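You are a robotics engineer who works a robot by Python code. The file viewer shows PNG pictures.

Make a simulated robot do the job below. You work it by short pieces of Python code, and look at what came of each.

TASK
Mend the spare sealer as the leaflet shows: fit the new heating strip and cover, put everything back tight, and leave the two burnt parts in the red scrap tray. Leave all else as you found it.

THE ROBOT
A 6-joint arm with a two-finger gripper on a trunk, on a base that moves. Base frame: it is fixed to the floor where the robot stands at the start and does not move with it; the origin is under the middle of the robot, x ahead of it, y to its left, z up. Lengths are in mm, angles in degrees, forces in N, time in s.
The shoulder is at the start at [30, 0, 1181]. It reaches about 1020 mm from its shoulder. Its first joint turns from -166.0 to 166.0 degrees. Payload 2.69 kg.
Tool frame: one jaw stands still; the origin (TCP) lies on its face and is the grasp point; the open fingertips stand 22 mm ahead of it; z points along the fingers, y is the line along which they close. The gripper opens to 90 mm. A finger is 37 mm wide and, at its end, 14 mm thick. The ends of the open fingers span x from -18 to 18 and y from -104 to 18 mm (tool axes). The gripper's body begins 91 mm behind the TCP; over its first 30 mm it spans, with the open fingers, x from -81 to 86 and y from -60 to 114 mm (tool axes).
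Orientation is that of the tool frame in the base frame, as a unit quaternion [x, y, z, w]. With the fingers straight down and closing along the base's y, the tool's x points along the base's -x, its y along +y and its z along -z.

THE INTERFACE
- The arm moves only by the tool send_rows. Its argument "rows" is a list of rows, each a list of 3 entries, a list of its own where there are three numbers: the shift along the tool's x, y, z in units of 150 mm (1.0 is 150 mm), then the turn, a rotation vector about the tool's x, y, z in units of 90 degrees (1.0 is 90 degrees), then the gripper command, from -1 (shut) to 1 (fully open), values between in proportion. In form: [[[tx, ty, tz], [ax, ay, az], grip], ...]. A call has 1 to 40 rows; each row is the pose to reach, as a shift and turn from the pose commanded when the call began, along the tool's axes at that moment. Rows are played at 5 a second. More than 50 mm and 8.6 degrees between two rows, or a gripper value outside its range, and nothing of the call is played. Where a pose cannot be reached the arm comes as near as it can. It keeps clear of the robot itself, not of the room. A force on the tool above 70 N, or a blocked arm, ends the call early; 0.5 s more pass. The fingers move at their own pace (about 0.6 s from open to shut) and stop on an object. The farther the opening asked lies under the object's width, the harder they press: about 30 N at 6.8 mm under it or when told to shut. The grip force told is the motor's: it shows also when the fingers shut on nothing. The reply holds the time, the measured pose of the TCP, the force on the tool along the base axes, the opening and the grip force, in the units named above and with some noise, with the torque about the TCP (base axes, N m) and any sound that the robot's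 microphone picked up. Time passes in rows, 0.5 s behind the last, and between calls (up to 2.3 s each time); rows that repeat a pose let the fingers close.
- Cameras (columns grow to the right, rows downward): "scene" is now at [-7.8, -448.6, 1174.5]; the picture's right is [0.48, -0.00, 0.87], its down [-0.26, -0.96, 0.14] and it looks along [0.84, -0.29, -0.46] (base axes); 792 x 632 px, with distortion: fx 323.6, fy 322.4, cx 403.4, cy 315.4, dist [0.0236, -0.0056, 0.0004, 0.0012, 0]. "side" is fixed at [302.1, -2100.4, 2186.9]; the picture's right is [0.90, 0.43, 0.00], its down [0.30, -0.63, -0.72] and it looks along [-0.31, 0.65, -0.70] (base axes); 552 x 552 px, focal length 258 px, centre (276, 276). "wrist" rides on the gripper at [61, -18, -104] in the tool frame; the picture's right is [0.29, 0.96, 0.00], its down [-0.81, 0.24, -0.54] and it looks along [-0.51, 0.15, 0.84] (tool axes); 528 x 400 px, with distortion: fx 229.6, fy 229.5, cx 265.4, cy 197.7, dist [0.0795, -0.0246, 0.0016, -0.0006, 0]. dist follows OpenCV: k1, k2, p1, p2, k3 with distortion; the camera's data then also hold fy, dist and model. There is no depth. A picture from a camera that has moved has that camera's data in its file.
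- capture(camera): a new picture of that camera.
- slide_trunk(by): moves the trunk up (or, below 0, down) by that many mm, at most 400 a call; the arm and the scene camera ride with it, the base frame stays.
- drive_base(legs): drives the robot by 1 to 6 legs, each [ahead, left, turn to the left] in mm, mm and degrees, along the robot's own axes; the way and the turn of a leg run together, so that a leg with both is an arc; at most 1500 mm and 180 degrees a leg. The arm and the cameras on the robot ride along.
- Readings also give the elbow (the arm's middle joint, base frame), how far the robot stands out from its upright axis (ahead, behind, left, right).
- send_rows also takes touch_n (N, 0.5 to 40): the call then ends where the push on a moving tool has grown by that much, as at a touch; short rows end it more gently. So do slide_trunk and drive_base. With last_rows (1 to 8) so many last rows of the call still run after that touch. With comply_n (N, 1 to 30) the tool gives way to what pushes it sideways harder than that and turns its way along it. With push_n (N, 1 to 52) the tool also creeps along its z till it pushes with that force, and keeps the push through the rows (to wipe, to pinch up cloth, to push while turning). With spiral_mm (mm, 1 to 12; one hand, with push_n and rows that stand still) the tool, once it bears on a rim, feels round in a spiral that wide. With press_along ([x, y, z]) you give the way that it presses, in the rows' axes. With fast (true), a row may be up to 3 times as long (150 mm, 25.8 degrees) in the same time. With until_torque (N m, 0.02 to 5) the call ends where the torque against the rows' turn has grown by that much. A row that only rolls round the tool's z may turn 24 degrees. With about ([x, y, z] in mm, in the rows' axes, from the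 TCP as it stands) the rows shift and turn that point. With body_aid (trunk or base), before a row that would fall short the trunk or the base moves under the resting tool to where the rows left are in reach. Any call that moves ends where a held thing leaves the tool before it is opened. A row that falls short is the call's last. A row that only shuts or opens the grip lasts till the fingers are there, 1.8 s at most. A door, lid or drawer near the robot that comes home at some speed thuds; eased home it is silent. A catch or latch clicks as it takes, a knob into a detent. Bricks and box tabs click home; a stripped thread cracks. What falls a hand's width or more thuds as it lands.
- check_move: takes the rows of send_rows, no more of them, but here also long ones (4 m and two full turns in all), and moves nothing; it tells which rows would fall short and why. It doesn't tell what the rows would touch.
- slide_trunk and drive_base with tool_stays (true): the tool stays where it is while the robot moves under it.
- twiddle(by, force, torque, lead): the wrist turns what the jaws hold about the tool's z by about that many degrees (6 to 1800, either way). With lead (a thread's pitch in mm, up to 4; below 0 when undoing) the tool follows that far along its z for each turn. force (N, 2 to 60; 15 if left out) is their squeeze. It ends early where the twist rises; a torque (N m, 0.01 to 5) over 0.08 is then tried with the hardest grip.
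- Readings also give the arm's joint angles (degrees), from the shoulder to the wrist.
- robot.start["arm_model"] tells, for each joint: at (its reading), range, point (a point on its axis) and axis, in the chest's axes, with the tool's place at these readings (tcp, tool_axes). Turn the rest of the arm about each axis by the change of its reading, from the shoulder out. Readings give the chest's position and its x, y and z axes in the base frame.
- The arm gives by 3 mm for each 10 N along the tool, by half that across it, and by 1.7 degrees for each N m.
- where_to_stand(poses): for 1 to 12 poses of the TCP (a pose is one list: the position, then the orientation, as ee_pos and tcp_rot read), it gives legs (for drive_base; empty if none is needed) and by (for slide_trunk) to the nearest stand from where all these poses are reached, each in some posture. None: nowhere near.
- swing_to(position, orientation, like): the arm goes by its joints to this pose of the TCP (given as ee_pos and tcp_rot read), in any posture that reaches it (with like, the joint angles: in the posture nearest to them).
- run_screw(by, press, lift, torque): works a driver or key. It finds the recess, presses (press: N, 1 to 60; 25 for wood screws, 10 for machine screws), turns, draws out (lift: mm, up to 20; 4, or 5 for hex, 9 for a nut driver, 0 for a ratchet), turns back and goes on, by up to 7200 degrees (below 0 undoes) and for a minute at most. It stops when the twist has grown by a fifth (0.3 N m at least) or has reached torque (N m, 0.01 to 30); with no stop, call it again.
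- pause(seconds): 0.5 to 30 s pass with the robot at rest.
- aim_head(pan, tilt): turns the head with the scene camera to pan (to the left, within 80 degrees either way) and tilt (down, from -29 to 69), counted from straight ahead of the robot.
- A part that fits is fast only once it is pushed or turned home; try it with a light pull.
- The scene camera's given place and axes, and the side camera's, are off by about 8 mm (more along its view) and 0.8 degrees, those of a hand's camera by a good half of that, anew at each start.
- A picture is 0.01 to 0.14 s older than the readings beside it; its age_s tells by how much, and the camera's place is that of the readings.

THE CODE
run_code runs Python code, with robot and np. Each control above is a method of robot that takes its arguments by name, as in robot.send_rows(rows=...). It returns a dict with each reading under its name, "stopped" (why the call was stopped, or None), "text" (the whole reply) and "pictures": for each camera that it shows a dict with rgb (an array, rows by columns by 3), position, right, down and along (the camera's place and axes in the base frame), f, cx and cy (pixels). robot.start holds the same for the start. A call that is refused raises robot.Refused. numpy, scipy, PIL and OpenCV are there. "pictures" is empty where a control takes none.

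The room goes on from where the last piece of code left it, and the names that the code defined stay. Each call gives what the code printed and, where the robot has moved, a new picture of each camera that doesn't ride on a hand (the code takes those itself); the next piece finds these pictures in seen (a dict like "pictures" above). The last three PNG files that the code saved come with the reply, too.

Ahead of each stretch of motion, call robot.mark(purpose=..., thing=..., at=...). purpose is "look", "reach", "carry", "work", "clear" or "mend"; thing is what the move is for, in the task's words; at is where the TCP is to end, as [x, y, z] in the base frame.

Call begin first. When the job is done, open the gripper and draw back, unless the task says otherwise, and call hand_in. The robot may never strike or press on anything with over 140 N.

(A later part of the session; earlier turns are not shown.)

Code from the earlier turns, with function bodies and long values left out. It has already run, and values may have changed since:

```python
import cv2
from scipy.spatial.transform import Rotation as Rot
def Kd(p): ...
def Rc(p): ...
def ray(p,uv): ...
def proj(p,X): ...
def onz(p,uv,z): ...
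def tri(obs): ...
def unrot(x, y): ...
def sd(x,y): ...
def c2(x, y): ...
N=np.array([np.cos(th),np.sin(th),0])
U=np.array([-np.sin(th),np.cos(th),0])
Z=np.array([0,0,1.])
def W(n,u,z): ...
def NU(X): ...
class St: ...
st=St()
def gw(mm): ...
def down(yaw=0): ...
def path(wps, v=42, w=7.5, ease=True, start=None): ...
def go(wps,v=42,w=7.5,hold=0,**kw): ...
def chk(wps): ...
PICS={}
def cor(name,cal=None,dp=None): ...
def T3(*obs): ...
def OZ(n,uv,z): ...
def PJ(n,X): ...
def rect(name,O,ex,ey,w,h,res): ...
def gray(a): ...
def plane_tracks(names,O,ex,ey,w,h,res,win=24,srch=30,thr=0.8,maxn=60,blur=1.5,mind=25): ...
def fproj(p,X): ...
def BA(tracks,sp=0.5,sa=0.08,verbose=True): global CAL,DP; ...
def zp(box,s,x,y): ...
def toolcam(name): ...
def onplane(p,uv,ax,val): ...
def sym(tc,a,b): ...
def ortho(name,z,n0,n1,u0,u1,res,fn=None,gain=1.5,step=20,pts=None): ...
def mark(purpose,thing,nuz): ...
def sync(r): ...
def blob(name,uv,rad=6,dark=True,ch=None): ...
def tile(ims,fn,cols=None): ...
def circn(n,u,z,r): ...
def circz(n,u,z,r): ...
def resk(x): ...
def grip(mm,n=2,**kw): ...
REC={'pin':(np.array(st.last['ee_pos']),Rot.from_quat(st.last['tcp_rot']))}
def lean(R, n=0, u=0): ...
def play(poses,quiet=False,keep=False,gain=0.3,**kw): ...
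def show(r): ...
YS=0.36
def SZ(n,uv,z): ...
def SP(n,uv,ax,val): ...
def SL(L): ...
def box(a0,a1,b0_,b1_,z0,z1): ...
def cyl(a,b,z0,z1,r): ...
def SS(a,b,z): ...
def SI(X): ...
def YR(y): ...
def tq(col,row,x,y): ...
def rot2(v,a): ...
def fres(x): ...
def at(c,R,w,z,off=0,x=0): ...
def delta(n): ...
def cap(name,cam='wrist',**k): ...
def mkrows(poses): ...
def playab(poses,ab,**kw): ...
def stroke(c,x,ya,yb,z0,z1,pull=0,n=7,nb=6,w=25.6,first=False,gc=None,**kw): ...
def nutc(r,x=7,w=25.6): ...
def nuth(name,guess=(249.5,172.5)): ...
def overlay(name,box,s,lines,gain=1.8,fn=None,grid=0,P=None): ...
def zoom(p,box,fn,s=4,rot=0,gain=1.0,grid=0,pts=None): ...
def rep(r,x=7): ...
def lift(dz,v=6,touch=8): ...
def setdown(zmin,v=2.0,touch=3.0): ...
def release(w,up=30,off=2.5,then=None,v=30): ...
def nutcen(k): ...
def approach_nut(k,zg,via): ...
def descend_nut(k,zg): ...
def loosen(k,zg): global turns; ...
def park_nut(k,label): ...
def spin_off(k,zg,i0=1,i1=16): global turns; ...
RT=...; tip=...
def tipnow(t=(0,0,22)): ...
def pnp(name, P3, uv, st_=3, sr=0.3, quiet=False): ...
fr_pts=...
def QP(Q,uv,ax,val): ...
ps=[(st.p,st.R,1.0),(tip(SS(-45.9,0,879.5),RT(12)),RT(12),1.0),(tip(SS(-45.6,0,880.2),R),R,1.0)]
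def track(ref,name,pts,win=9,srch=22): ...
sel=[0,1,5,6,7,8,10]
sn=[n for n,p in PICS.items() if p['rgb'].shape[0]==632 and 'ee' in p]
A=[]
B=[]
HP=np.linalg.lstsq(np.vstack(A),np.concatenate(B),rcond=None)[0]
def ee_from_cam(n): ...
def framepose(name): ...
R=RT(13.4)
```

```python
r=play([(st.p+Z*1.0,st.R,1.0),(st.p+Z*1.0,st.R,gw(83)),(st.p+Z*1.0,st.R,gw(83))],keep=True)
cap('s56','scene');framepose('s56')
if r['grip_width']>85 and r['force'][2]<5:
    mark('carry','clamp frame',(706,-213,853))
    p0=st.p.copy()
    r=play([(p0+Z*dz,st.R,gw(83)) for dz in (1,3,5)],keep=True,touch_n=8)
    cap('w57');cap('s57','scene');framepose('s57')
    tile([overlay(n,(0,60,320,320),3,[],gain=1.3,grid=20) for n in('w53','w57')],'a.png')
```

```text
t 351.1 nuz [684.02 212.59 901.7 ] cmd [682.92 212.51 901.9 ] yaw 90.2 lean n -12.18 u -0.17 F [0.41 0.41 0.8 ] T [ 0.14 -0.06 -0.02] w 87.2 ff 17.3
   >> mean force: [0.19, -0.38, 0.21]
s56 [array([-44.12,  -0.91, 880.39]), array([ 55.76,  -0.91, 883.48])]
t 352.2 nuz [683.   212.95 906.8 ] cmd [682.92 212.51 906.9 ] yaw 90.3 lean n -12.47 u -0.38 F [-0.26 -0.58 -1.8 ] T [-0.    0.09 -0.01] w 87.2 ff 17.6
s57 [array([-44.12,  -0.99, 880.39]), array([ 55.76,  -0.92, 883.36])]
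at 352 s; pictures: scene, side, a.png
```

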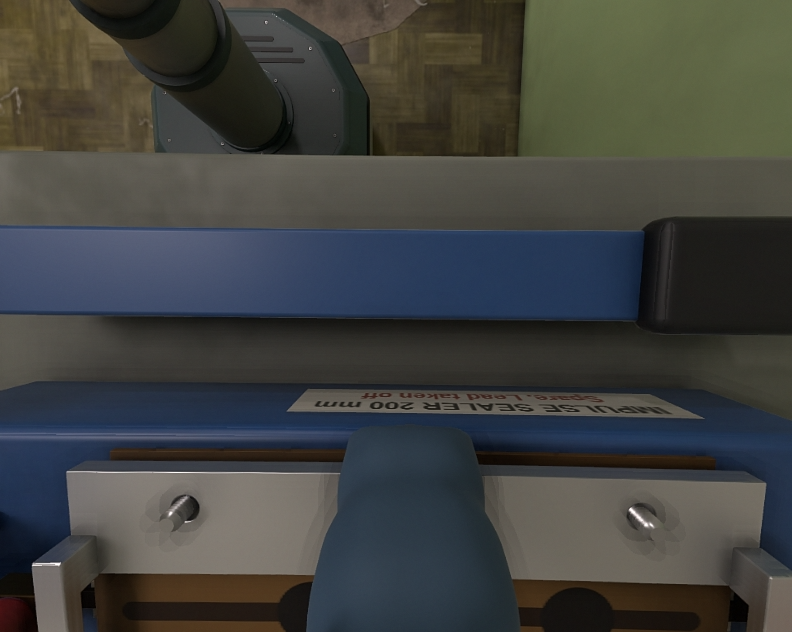

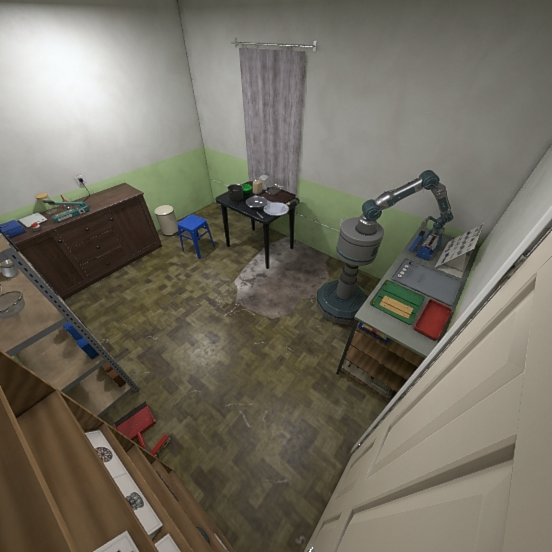

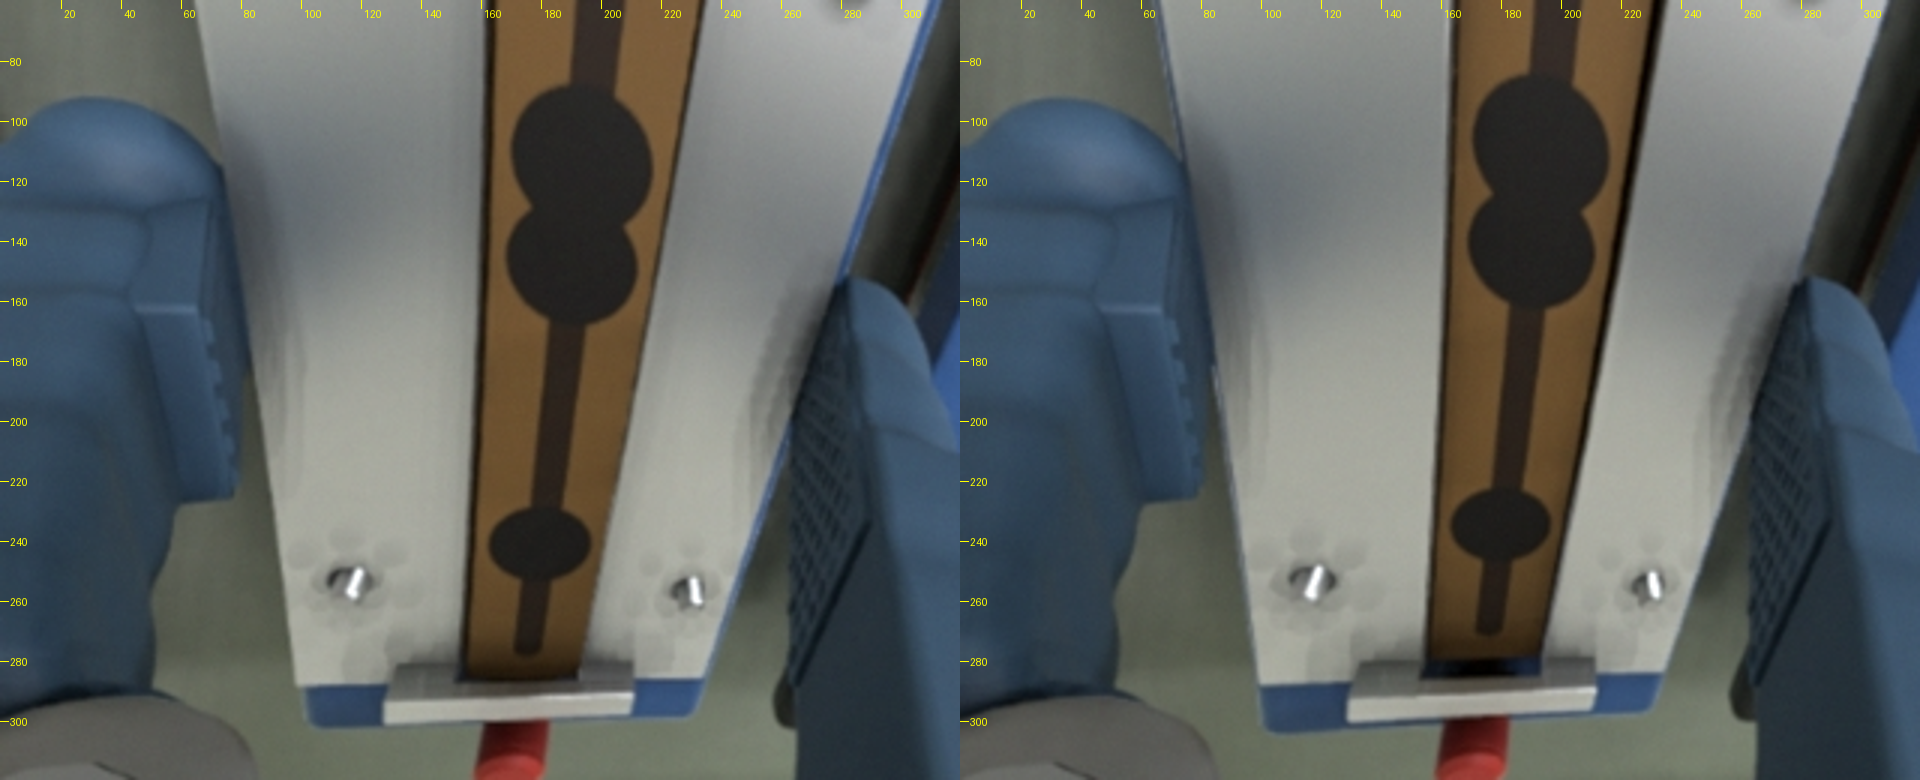

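```python
REC['frame']=(PICS['s56']['ee'].copy(),Rot.from_quat(PICS['s56']['q']),st.p-Z*5,st.R)
r=lift(16,v=4,touch=6)
cap('w58');cap('s58','scene')
if not r['stopped']:
    Rf=st.R; dfr=st.p-SS(0,0,st.p[2]); Rf2=Rot.from_rotvec(-Z*np.radians(YS))*Rf
    FP=(748,-212)
    def fp(n,u,z): return W(n,u,z)+dfr
    r=go([(st.p+Z*35-U*6,Rf),(fp(728,120,982),Rf),(fp(740,-110,980),Rf2),(fp(FP[0],FP[1]+8,925),Rf2),(fp(*FP,872),Rf2)],v=32)
    cap('w59');cap('s59','scene')
    zoom(PICS['w59'],(0,0,400,400),'a.png',s=2,gain=1.3,grid=20)
```

```text
t 353.6 nuz [681.4  213.57 923.5 ] cmd [682.92 212.51 922.9 ] yaw 90.3 lean n -12.47 u -0.38 F [ 0.56 -0.17 -2.6 ] T [0.01 0.08 0.  ] w 87.2 ff 17.2
t 358.3 nuz [ 707.22 -213.12  872.7 ] cmd [ 707.35 -212.51  872.21] yaw 89.8 lean n -12.35 u 0.02 F [-0.12 -0.34 -1.8 ] T [-0.01  0.09  0.  ] w 87.2 ff 18.2
at 358 s; pictures: scene, side, a.png
```

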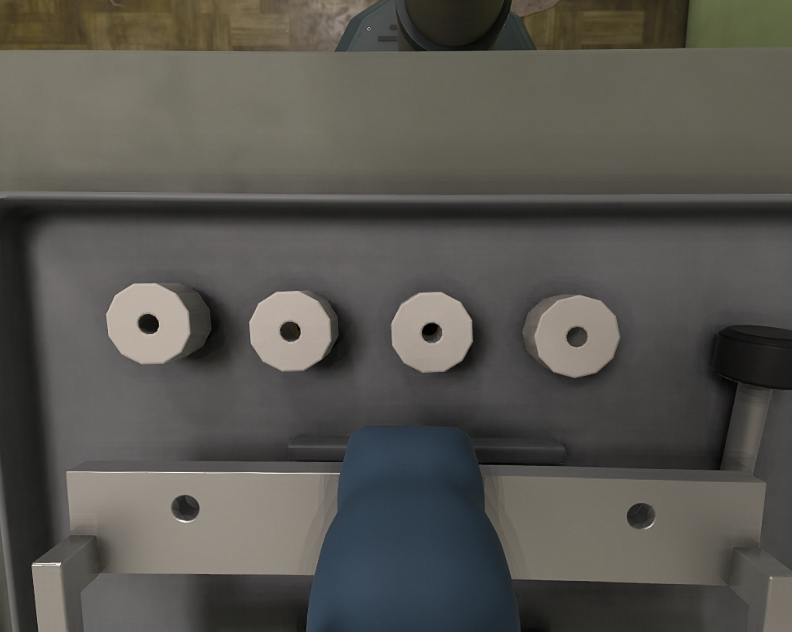

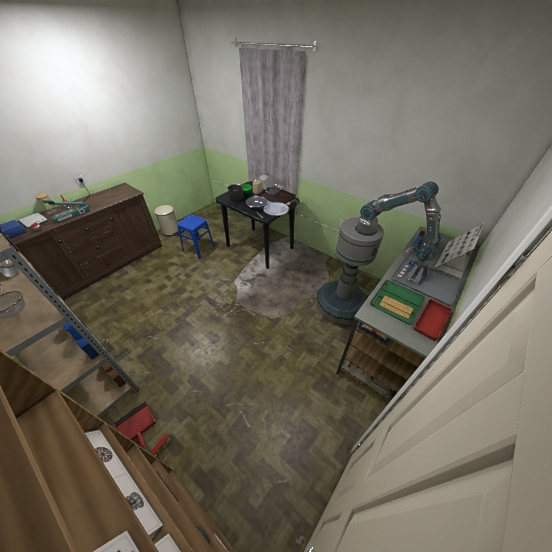

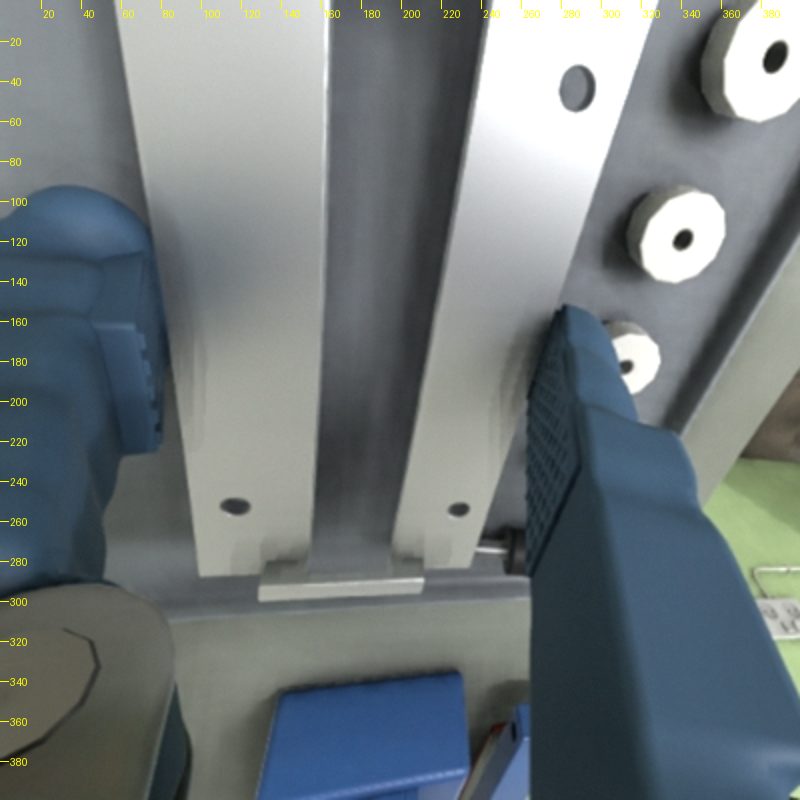

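```python
print([OZ('s59',uv,831.5) for uv in [(289,446),(565,451)]],[OZ('s59',uv,825.5) for uv in [(295,435),(560,439)]])
NT={}
for k,uv in zip(('BL','FL','BR','FR'),[(148,323),(290,331),(432,332),(577,337)]):
    b=blob('s59',uv,13); NT[k]=b; print(k,OZ('s59',b,841.5))
print(T3(('s59',NT['BL']),('w59',blob('w59',(387,28),10))),T3(('s59',NT['FL']),('w59',blob('w59',(340.5,119),7))))
r=setdown(850,v=2.5,touch=3.5)
cap('s60','scene')
REC['frame_tray']=(np.array(r['ee_pos']),Rot.from_quat(r['tcp_rot']),st.p.copy(),st.R)
```

```text
[array([ 706.3 , -255.84,  831.5 ]), array([ 707.  , -157.99,  831.5 ])] [array([ 705.12, -255.73,  825.5 ]), array([ 705.54, -156.95,  825.5 ])]
BL [ 661.28 -295.06  841.5 ]
FL [ 663.41 -251.    841.5 ]
BR [ 663.43 -206.52  841.5 ]
FR [ 664.35 -161.35  841.5 ]
(array([ 661.54, -297.61,  838.58]), [0.2, 0.2]) (array([ 663.72, -252.12,  838.81]), [0.2, 0.2])
t 360.7 nuz [ 706.39 -212.71  856.3 ] cmd [ 707.35 -212.51  856.3 ] yaw 89.8 lean n -12.37 u 0.18 F [ 0.43  0.32 -2.1 ] T [-0.03  0.11 -0.02] w 87.2 ff 17.3
   >> stopped in row 9: the force on the tool changed by as much as was asked; the commanded pose now lies on the row's line, as far along as the tool got
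at 361 s; pictures: scene, side
```

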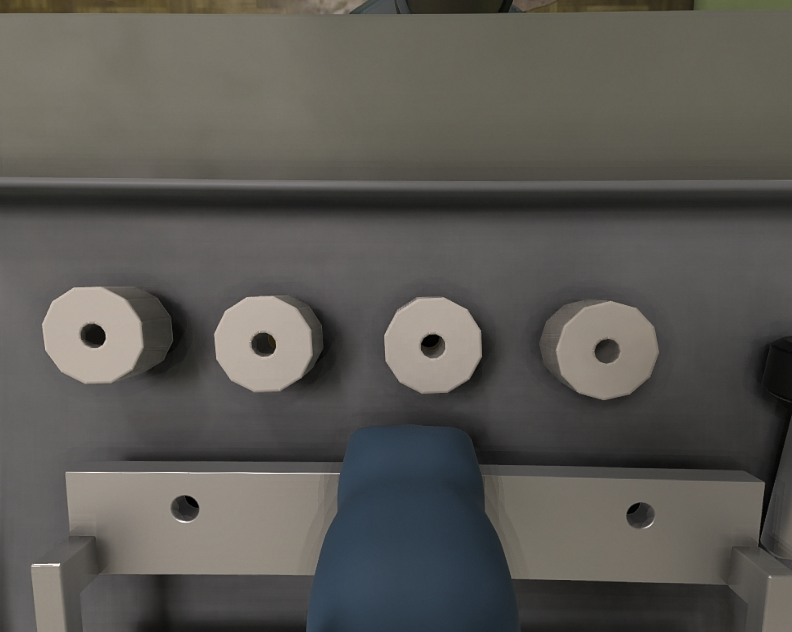

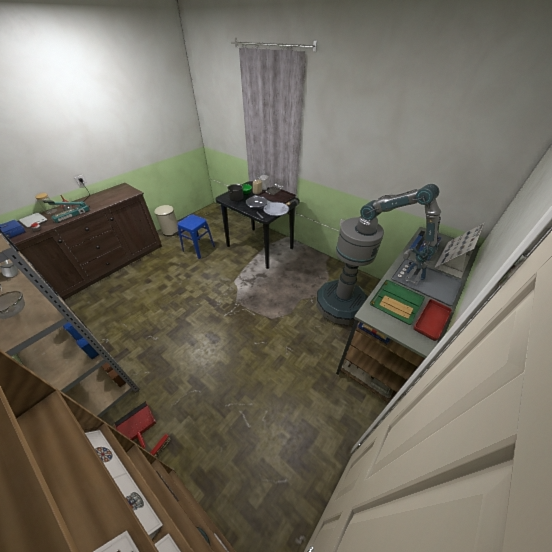

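```python
mark('clear','clamp frame',NU(st.p+Z*50))
p0=st.p-Z*0.5
ps=[(p0,st.R,st.g),(p0,st.R,1.0),(p0+Z*2-N*0.8,st.R,1.0)]
ps+=path([(p0+Z*45-N*1.0,st.R)],v=25,start=ps[-1])
r=play(ps)
cap('w61');cap('s61','scene')
R8=RT(8.3)
mark('reach','burnt cover',NU(tip(SS(-12.5,0,878),R8)))
r=go([(W(710,-120,970),RT(11),gw(75)),(W(712,110,978),RT(9),gw(40)),(tip(SS(-15,0,920),R8),R8,gw(30))])
cap('w62');cap('s62','scene')
for th in(8,4,0,-5):
    R=RT(th,90-YS); print(th,end=' '); chk([(W(800,-300,960),R),(tip(W(942,-512,828),R),R)])
zoom(PICS['w62'],(0,0,400,400),'a.png',s=3,gain=1.3,grid=20)
```

```text
t 362.3 nuz [ 706.02 -211.67  900.7 ] cmd [ 706.25 -212.26  900.77] yaw 89.8 lean n -12.44 u 0.09 F [ 0.05  0.22 -1.3 ] T [-0.02 -0.01  0.  ] w 89.9 ff 0.0
t 366.2 nuz [711.53 212.42 941.2 ] cmd [711.65 212.61 941.6 ] yaw 90.5 lean n -7.89 u -0.29 F [-0.46 -0.22 -0.7 ] T [-0.02 -0.    0.  ] w 30.2 ff 0.1
8 would fall short: row 2 (row 2: the arm is stretched; short by 10.0 mm and 0.0 degrees; no clear posture reaches the last pose from here; it does with the base 100.0 mm ahead and 0.0 to the left; it does with the tool turned by [-7.0, -29.0, 0.0] degrees about the base axes; with body_aid the robot looks for a place from which the rows are in reach)
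4 every row is in reach
0 every row is in reach
-5 every row is in reach
at 366 s; pictures: scene, side, a.png
```

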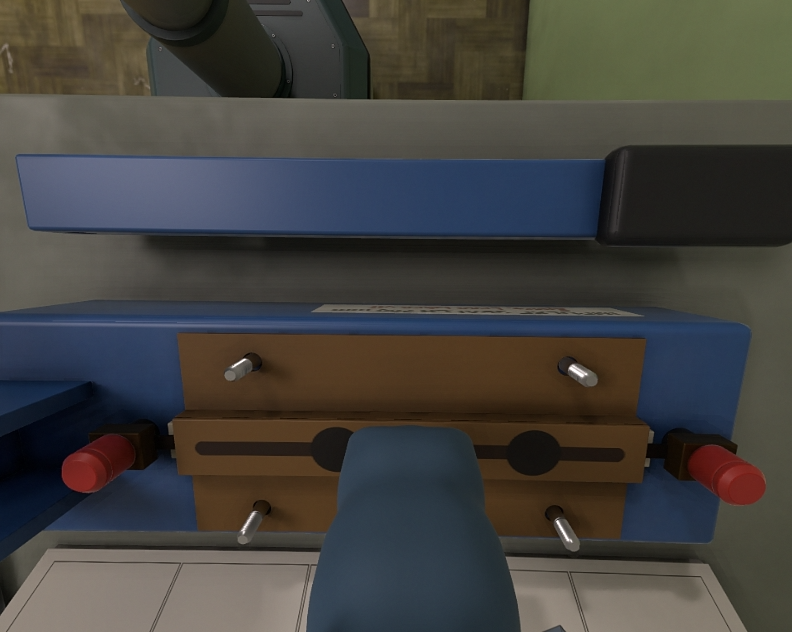

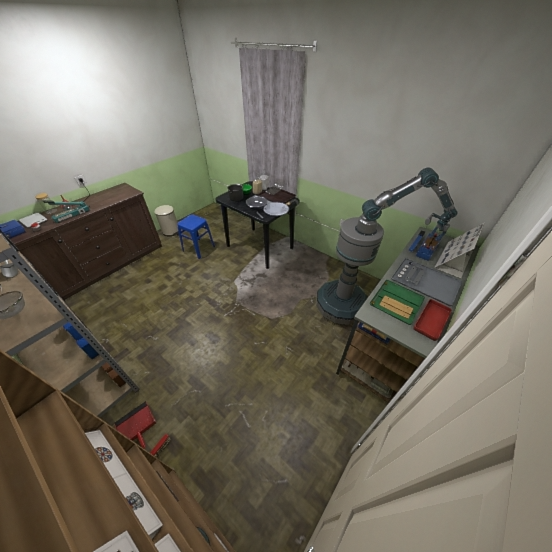

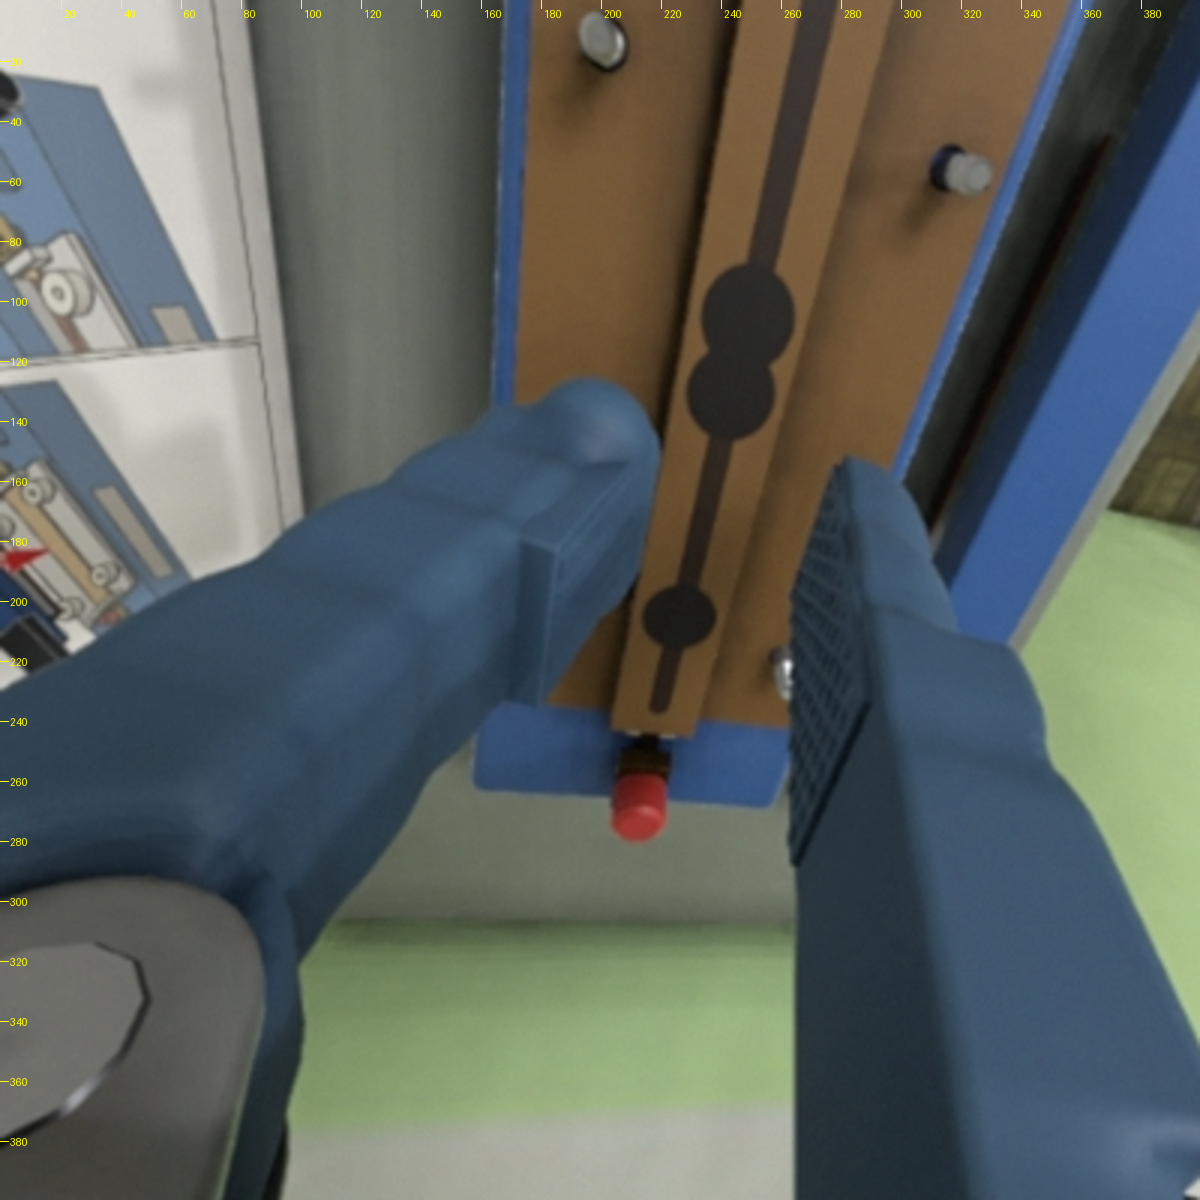

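```python
tile([zoom(PICS['s62'],(50,320,300,560),None,s=4,gain=1.8,grid=10),zoom(PICS['s62'],(530,320,780,560),None,s=4,gain=1.8,grid=10)],'a.png')
print([SZ('w62',uv,885.3) for uv in [(203,243),(231,245),(246,2),(294,2)]])
```

```text
[array([ 12.52,  94.65, 885.3 ]), array([-12.56,  93.84, 885.3 ]), array([ 13.76, -76.36, 885.3 ]), array([ -9.8 , -83.52, 885.3 ])]
at 366 s; pictures: a.png
```

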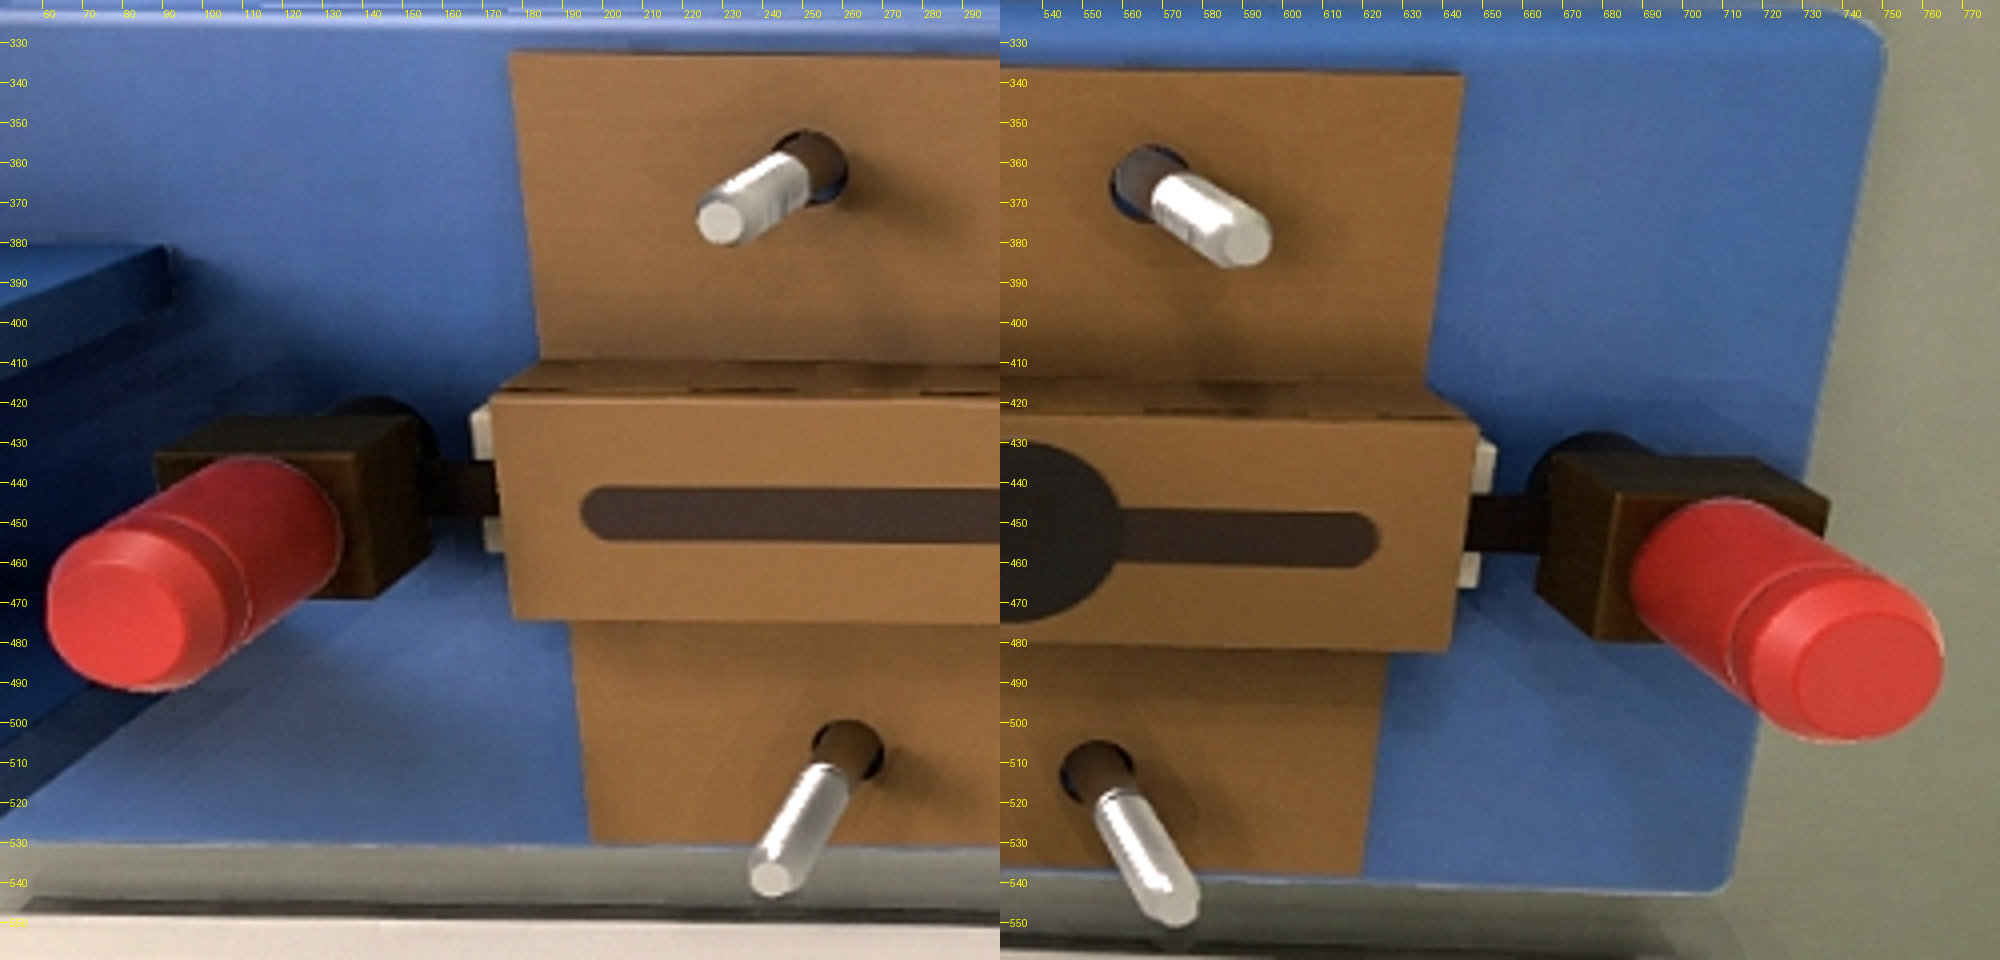

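```python
bl=(50,320);br=(530,320)
def zl(x,y): return zp(bl,4,x,y)
def zr(x,y): return zp(br,4,x-1000,y)
tips={(-34,-65):zl(720,221),(-34,65):zr(1246,243),(34,-65):zl(770,880),(34,65):zr(1177,909)}
for k,uv in tips.items(): print(k,SP('s62',uv,1,k[1]))
print('flange',[SZ('s62',uv,877.2) for uv in [zl(508,54),zr(1465,75),zl(590,843),zr(1362,873),zl(540,360),zr(1427,383)]])
print('ridge',[SP('s62',uv,1,b) for uv,b in [(zl(491,396),-95),(zr(1478,424),95),(zl(514,618),-95),(zr(1449,653),95)]])
print('caps',SP('s62',zl(122,630),1,-115),SP('s62',zr(1866,675),1,115))
print('block',[SP('s62',uv,0,-8) for uv in [zl(154,453),zl(355,456),zl(220,418),zl(408,415),zr(1618,494),zr(1830,500),zr(1553,455),zr(1755,459)]], SZ('s62',zl(372,598),889),SZ('s62',zr(1596,640),889))
print('holes',[SZ('s62',uv,877.2) for uv in [zl(810,168),zr(1149,184),zl(847,753),zr(1097,773)]], np.linalg.norm(SZ('s62',zr(1060,773),877.2)-SZ('s62',zr(1134,773),877.2)))
print('bar',[SZ('s62',uv,882) for uv in [zl(472,413),zl(487,551),zr(1496,447),zr(1477,588)]])
r=go([(tip(SS(-15,0,886),R8),R8),(tip(SS(-14.3,0,882),R8),R8)],v=14)
r=go([(tip(SS(-13.6,0,874),R8),R8)],v=1.5,touch_n=3.5,keep=True)
print(tipnow(),tipnow((0,-37,11)))
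cap('w63');cap('s63','scene')
zoom(PICS['w63'],(160,100,340,260),'a.png',s=5,gain=1.5,grid=20)
```

```text
(-34, -65) [-34.49 -65.   893.31]
(-34, 65) [-35.   65.  894.2]
(34, -65) [ 34.06 -65.   893.29]
(34, 65) [ 32.67  65.   894.54]
flange [array([-46.02, -94.3 , 877.2 ]), array([-46.72,  94.49, 877.2 ]), array([ 45.43, -94.2 , 877.2 ]), array([ 44.4 ,  94.99, 877.2 ]), array([-12.74, -94.36, 877.2 ]), array([-13.77,  94.99, 877.2 ])]
ridge [array([-11.98, -95.  , 883.59]), array([-13.13,  95.  , 884.41]), array([ 12.69, -95.  , 883.75]), array([ 11.56,  95.  , 884.85])]
caps [   0.47 -115.    902.46] [ -1.04 115.   903.26]
block [array([  -8.  , -124.98,  888.05]), array([  -8.  , -105.29,  888.25]), array([  -8.  , -124.84,  881.24]), array([  -8.  , -106.36,  880.27]), array([ -8.  , 106.38, 887.7 ]), array([ -8.  , 126.  , 887.74]), array([ -8.  , 105.77, 880.68]), array([ -8.  , 125.83, 880.41])] [   6.78 -104.74  889.  ] [  6.64 105.36 889.  ]
holes [array([-34.3 , -64.49, 877.2 ]), array([-34.74,  64.72, 877.2 ]), array([ 33.68, -64.56, 877.2 ]), array([ 33.02,  65.12, 877.2 ])] 8.02435685234744
bar [array([ -9.24, -98.36, 882.  ]), array([  6.27, -98.41, 882.  ]), array([ -9.43,  98.99, 882.  ]), array([  6.18,  99.13, 882.  ])]
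t 367.4 nuz [712.01 212.96 903.7 ] cmd [712.28 212.77 903.75] yaw 90.5 lean n -7.89 u -0.29 F [ 0.21  0.78 -0.5 ] T [-0.01 -0.    0.04] w 30.2 ff 0.2
t 368.9 nuz [711.32 214.02 900.8 ] cmd [712.57 212.75 900.94] yaw 90.4 lean n -8.03 u 0.10 F [ 0.17 -0.68  1.2 ] T [-0.03 -0.05 -0.02] w 29.7 ff 0.0
   >> stopped in row 5: the force on the tool changed by as much as was asked; the commanded pose now lies on the row's line, as far along as the tool got
[-15.26   1.39 879.02] [ 22.91   1.39 884.74]
at 369 s; pictures: scene, side, a.png
```

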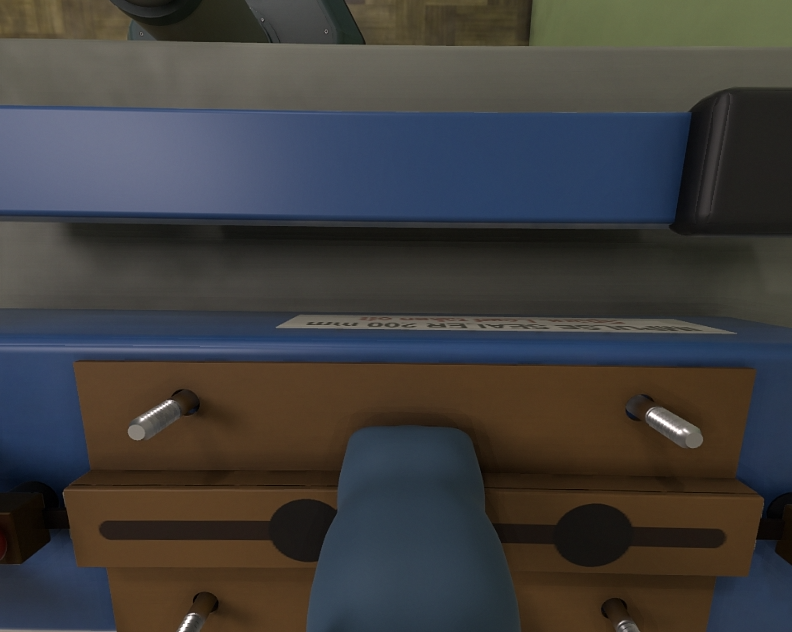

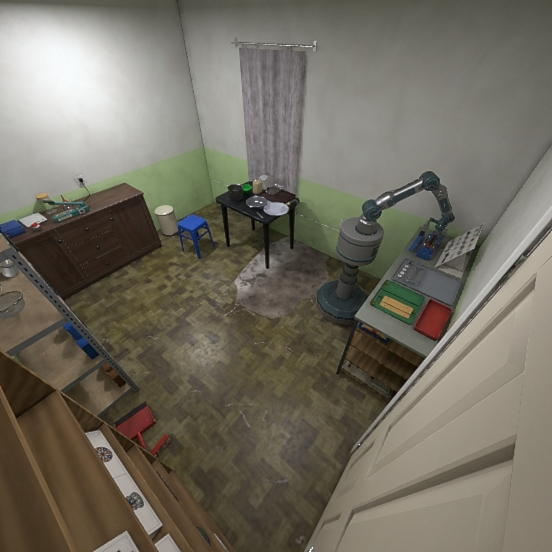

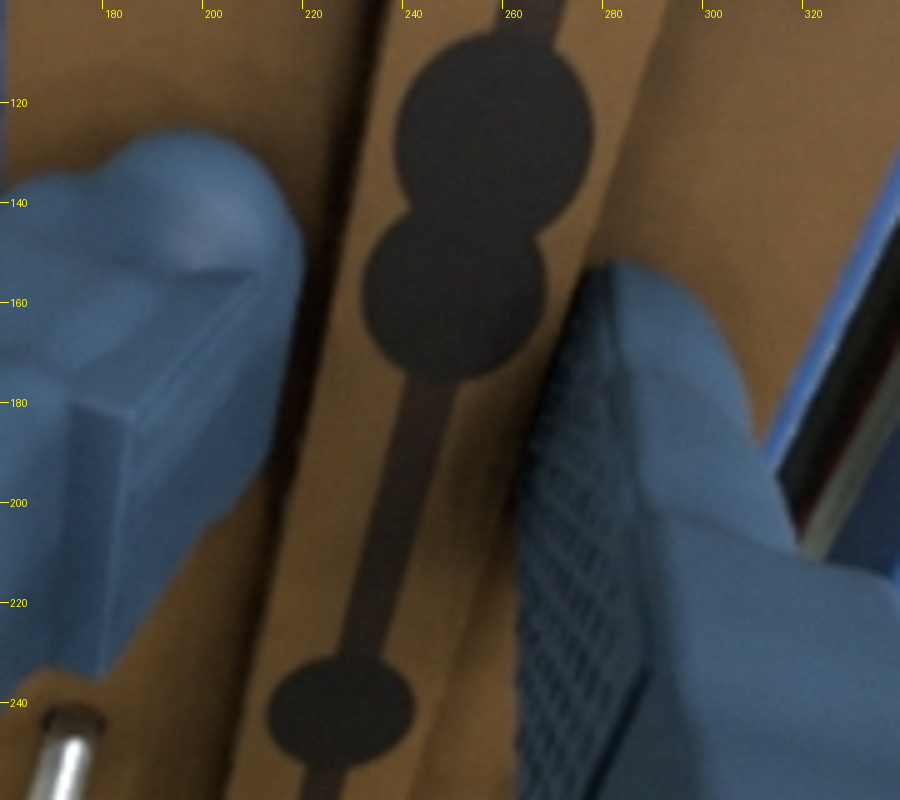

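```python
p0=st.p.copy()
r=play([(p0-Z*0.6,st.R,gw(27)),(p0-Z*1.3+N*0.5,st.R,gw(20)),(p0-Z*1.3+N*0.5,st.R,gw(20))],keep=True)
print(tipnow(),tipnow((0,-31,10.4)))
cap('w64');cap('s64','scene')
REC['cover']=(np.array(r['ee_pos']),Rot.from_quat(r['tcp_rot']),st.p.copy(),st.R)
if r['grip_width']>22.5:
    mark('carry','burnt cover',(945,-512,852))
    r=lift(24,v=4,touch=7)
cap('w65');cap('s65','scene')
tile([overlay(n,(160,100,340,260),4,[],gain=1.5,grid=20) for n in('w64','w65')],'a.png')
```

```text
t 369.9 nuz [711.86 213.95 900.6 ] cmd [713.07 212.75 899.64] yaw 90.4 lean n -8.19 u 0.08 F [0.31 0.8  1.5 ] T [ 0.06  0.05 -0.03] w 23.5 ff 14.9
[-14.79   1.31 878.82] [ 17.54   1.31 885.89]
t 371.6 nuz [712.19 214.25 921.6 ] cmd [713.07 212.75 923.64] yaw 90.4 lean n -8.01 u -0.06 F [-0.    0.41 -0.1 ] T [-0.    0.02  0.01] w 23.5 ff 14.1
at 372 s; pictures: scene, side, a.png
```

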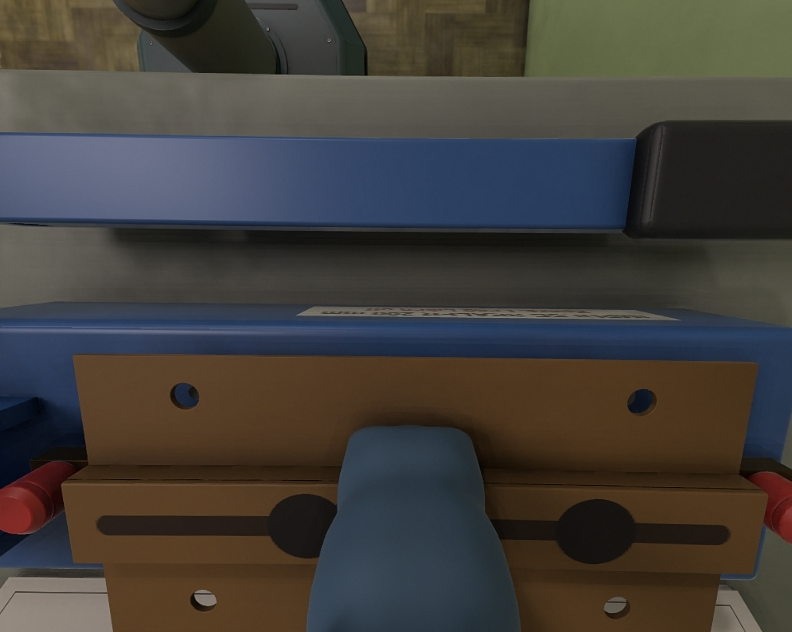

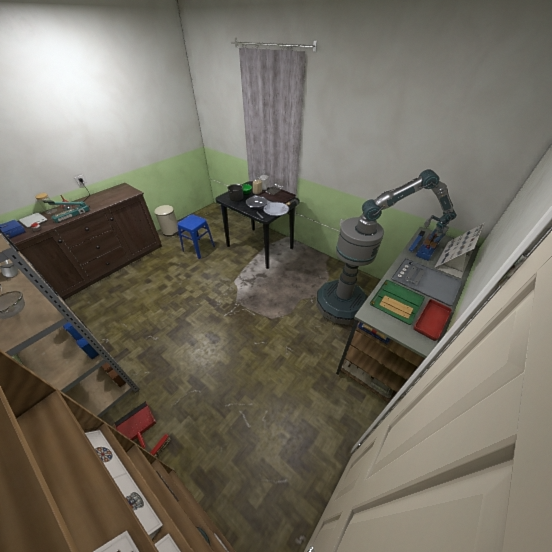

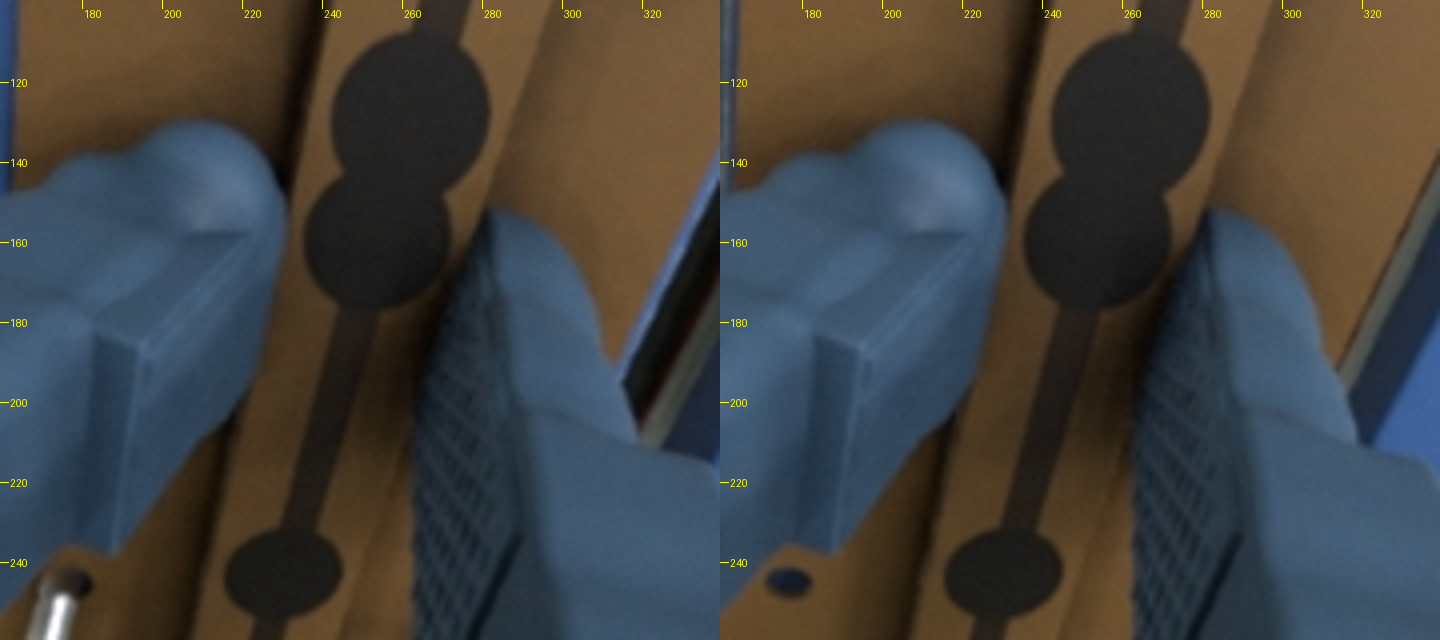

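```python
R2=RT(1.5,90-YS)
wp=[(st.p+Z*40-U*8,R8),(W(718,110,985),R8),(W(745,-130,980),RT(6)),(W(880,-420,950),RT(3)),(tip(W(944,-514,875),R2),R2)]
chk(wp)
r=go(wp,v=38)
print(r['joint angles'])
cap('w66');cap('s66','scene')
zoom(PICS['w66'],(0,0,528,400),'a.png',s=2,gain=1.3,grid=20)
```

```text
every row is in reach
t 377.3 nuz [ 943.11 -514.21  894.3 ] cmd [ 944.14 -514.06  896.18] yaw 89.9 lean n -1.35 u 0.32 F [ 0.63 -0.04 -0.4 ] T [-0.04  0.03  0.  ] w 23.5 ff 14.4
[28.7, 75.8, 0.0, 36.7, -0.5, 68.7, -118.0]
at 377 s; pictures: scene, side, a.png
```

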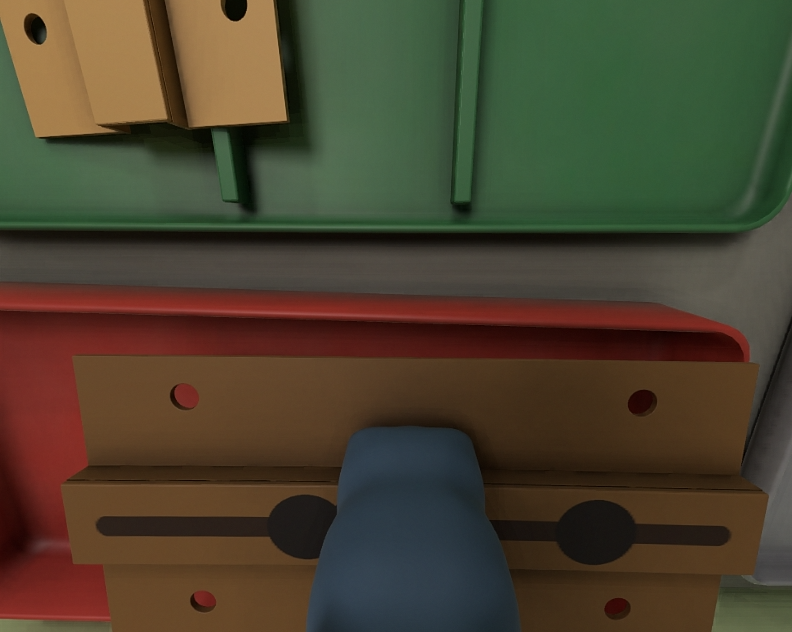

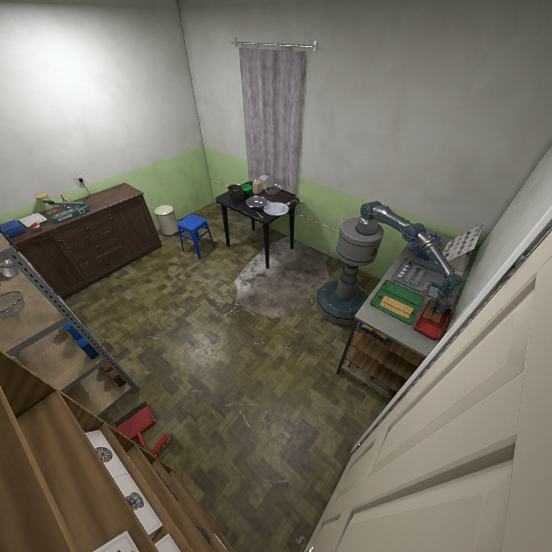

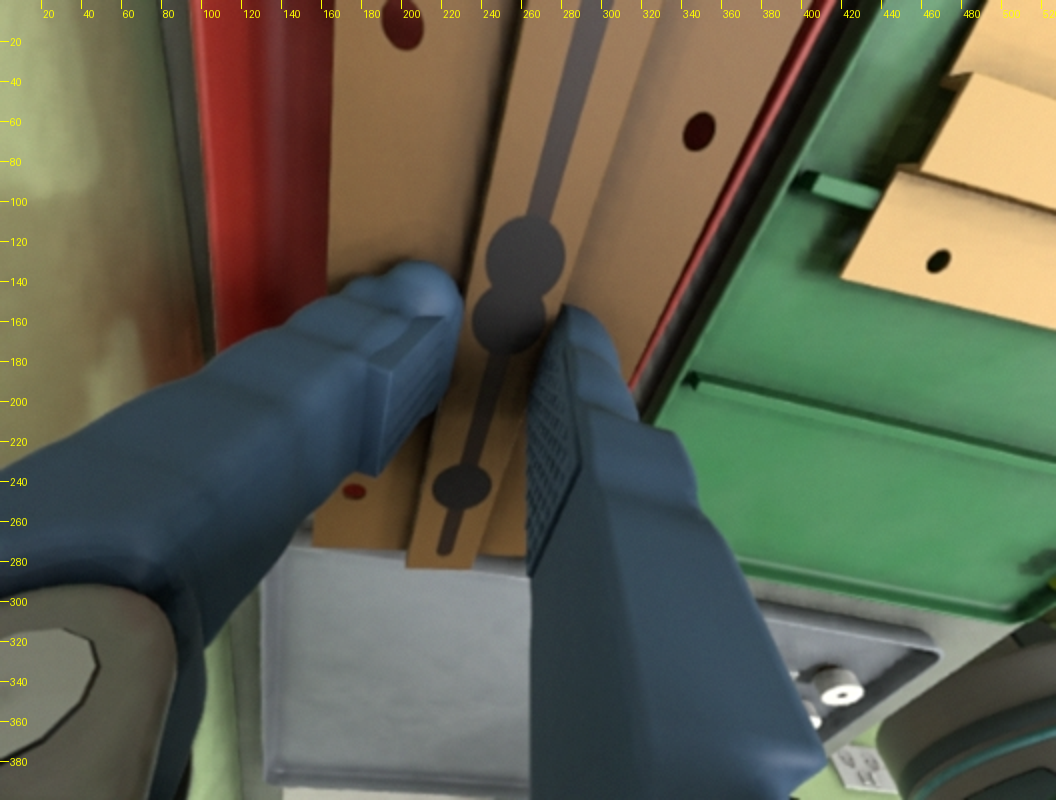

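```python
def objpose(name,P3,uv,init=None):
    p=cor(name); K,d=Kd(p)
    ok,rv,tv=cv2.solvePnP(np.array(P3,float),np.array(uv,float),K,d,flags=cv2.SOLVEPNP_ITERATIVE)
    e=np.linalg.norm(cv2.projectPoints(np.array(P3,float),rv,tv,K,d)[0][:,0]-np.array(uv),axis=1)
    R=Rc(p)@cv2.Rodrigues(rv)[0]; t=p['position']+Rc(p)@tv[:,0]
    return t,R,e
def ellipse(name,uv,rad,dark=True):
    return blob(name,uv,rad,dark)
CV3=[(-46,-94.7,0),(-46,94.7,0),(-34,-65,0),(-34,65,0),(34,-65,0),(34,65,0)]
uv=[(73.3,355),(757.5,364),(184.5,395.5),(642,402),(203,600.5),(617,607.5)]
t,R,e=objpose('s66',CV3,uv); print(NU(t),NU(R[:,0]),NU(R[:,1]),e)
for a in(-46,46):
    for b in(-95,95): print(NU(t+R@[a,b,0]))
print('rim',T3(('s66',(735,330)),('s3',(352,422))), [OZ('s66',uv,856) for uv in[(400,322),(700,331),(744,355),(20,309),(20,616)]],[OZ('w66',uv,856) for uv in [(100,20),(108,160)]])
print('foot',[OZ('s66',uv,821) for uv in[(400,294),(655,303),(20,284)]])
```

```text
[ 955.53 -512.68  872.72] [ 0.99 -0.    0.13] [0. 1. 0.] [0.55 0.58 0.63 0.41 0.18 0.35]
[ 909.66 -607.56  866.78]
[ 910.11 -417.56  867.14]
[1000.94 -607.8   878.3 ]
[1001.39 -417.8   878.66]
rim (array([ 906.3 , -408.57,  853.47]), [2.7, 2.7]) [array([ 902.69, -516.35,  856.  ]), array([ 904.58, -425.14,  856.  ]), array([ 912.27, -409.92,  856.  ]), array([ 899.63, -630.74,  856.  ]), array([1030.97, -671.91,  856.  ])] [array([1036.2 , -563.08,  856.  ]), array([1039.01, -490.7 ,  856.  ])]
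foot [array([ 901.54, -516.85,  821.  ]), array([ 904.39, -412.96,  821.  ]), array([ 898.99, -669.89,  821.  ])]
at 377 s; pictures: none, as the robot has not moved
```

```python
R3=RT(3,90-YS)
wp=[(tip(W(951,-521,862),R2),R2),(tip(W(951,-521,838),R3),R3)]
chk(wp+[(tip(W(951,-521,826),R3),R3)])
r=go(wp,v=16)
r=setdown(843,v=2.5,touch=3)
print(r['joint angles'])
cap('s67','scene')
mark('clear','burnt cover',NU(st.p+Z*60))
r=release(34,up=55,off=2)
cap('w68');cap('s68','scene')
zoom(PICS['w68'],(0,0,528,400),'a.png',s=2,gain=1.3,grid=20)
```

```text
every row is in reach
t 378.6 nuz [ 951.69 -520.68  859.4 ] cmd [ 952.01 -520.9   859.8 ] yaw 89.9 lean n -2.54 u 0.09 F [-0.65 -0.27  0.  ] T [ 0.   -0.02  0.01] w 23.5 ff 14.8
t 380.1 nuz [ 951.4  -521.99  851.4 ] cmd [ 952.01 -520.9   851.4 ] yaw 89.9 lean n -2.54 u 0.09 F [-0.56  0.58  1.5 ] T [ 0.09  0.08 -0.04] w 23.5 ff 15.1
   >> stopped in row 5: the force on the tool changed by as much as was asked; the commanded pose now lies on the row's line, as far along as the tool got
[28.8, 91.2, 0.0, 12.1, -1.0, 78.8, -118.1]
t 382.5 nuz [ 947.32 -520.15  906.8 ] cmd [ 949.21 -520.68  906.59] yaw 89.9 lean n -2.65 u 0.32 F [ 0.19  0.87 -0.1 ] T [ 0.03 -0.03 -0.03] w 33.5 ff 0.1
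at 382 s; pictures: scene, side, a.png
```

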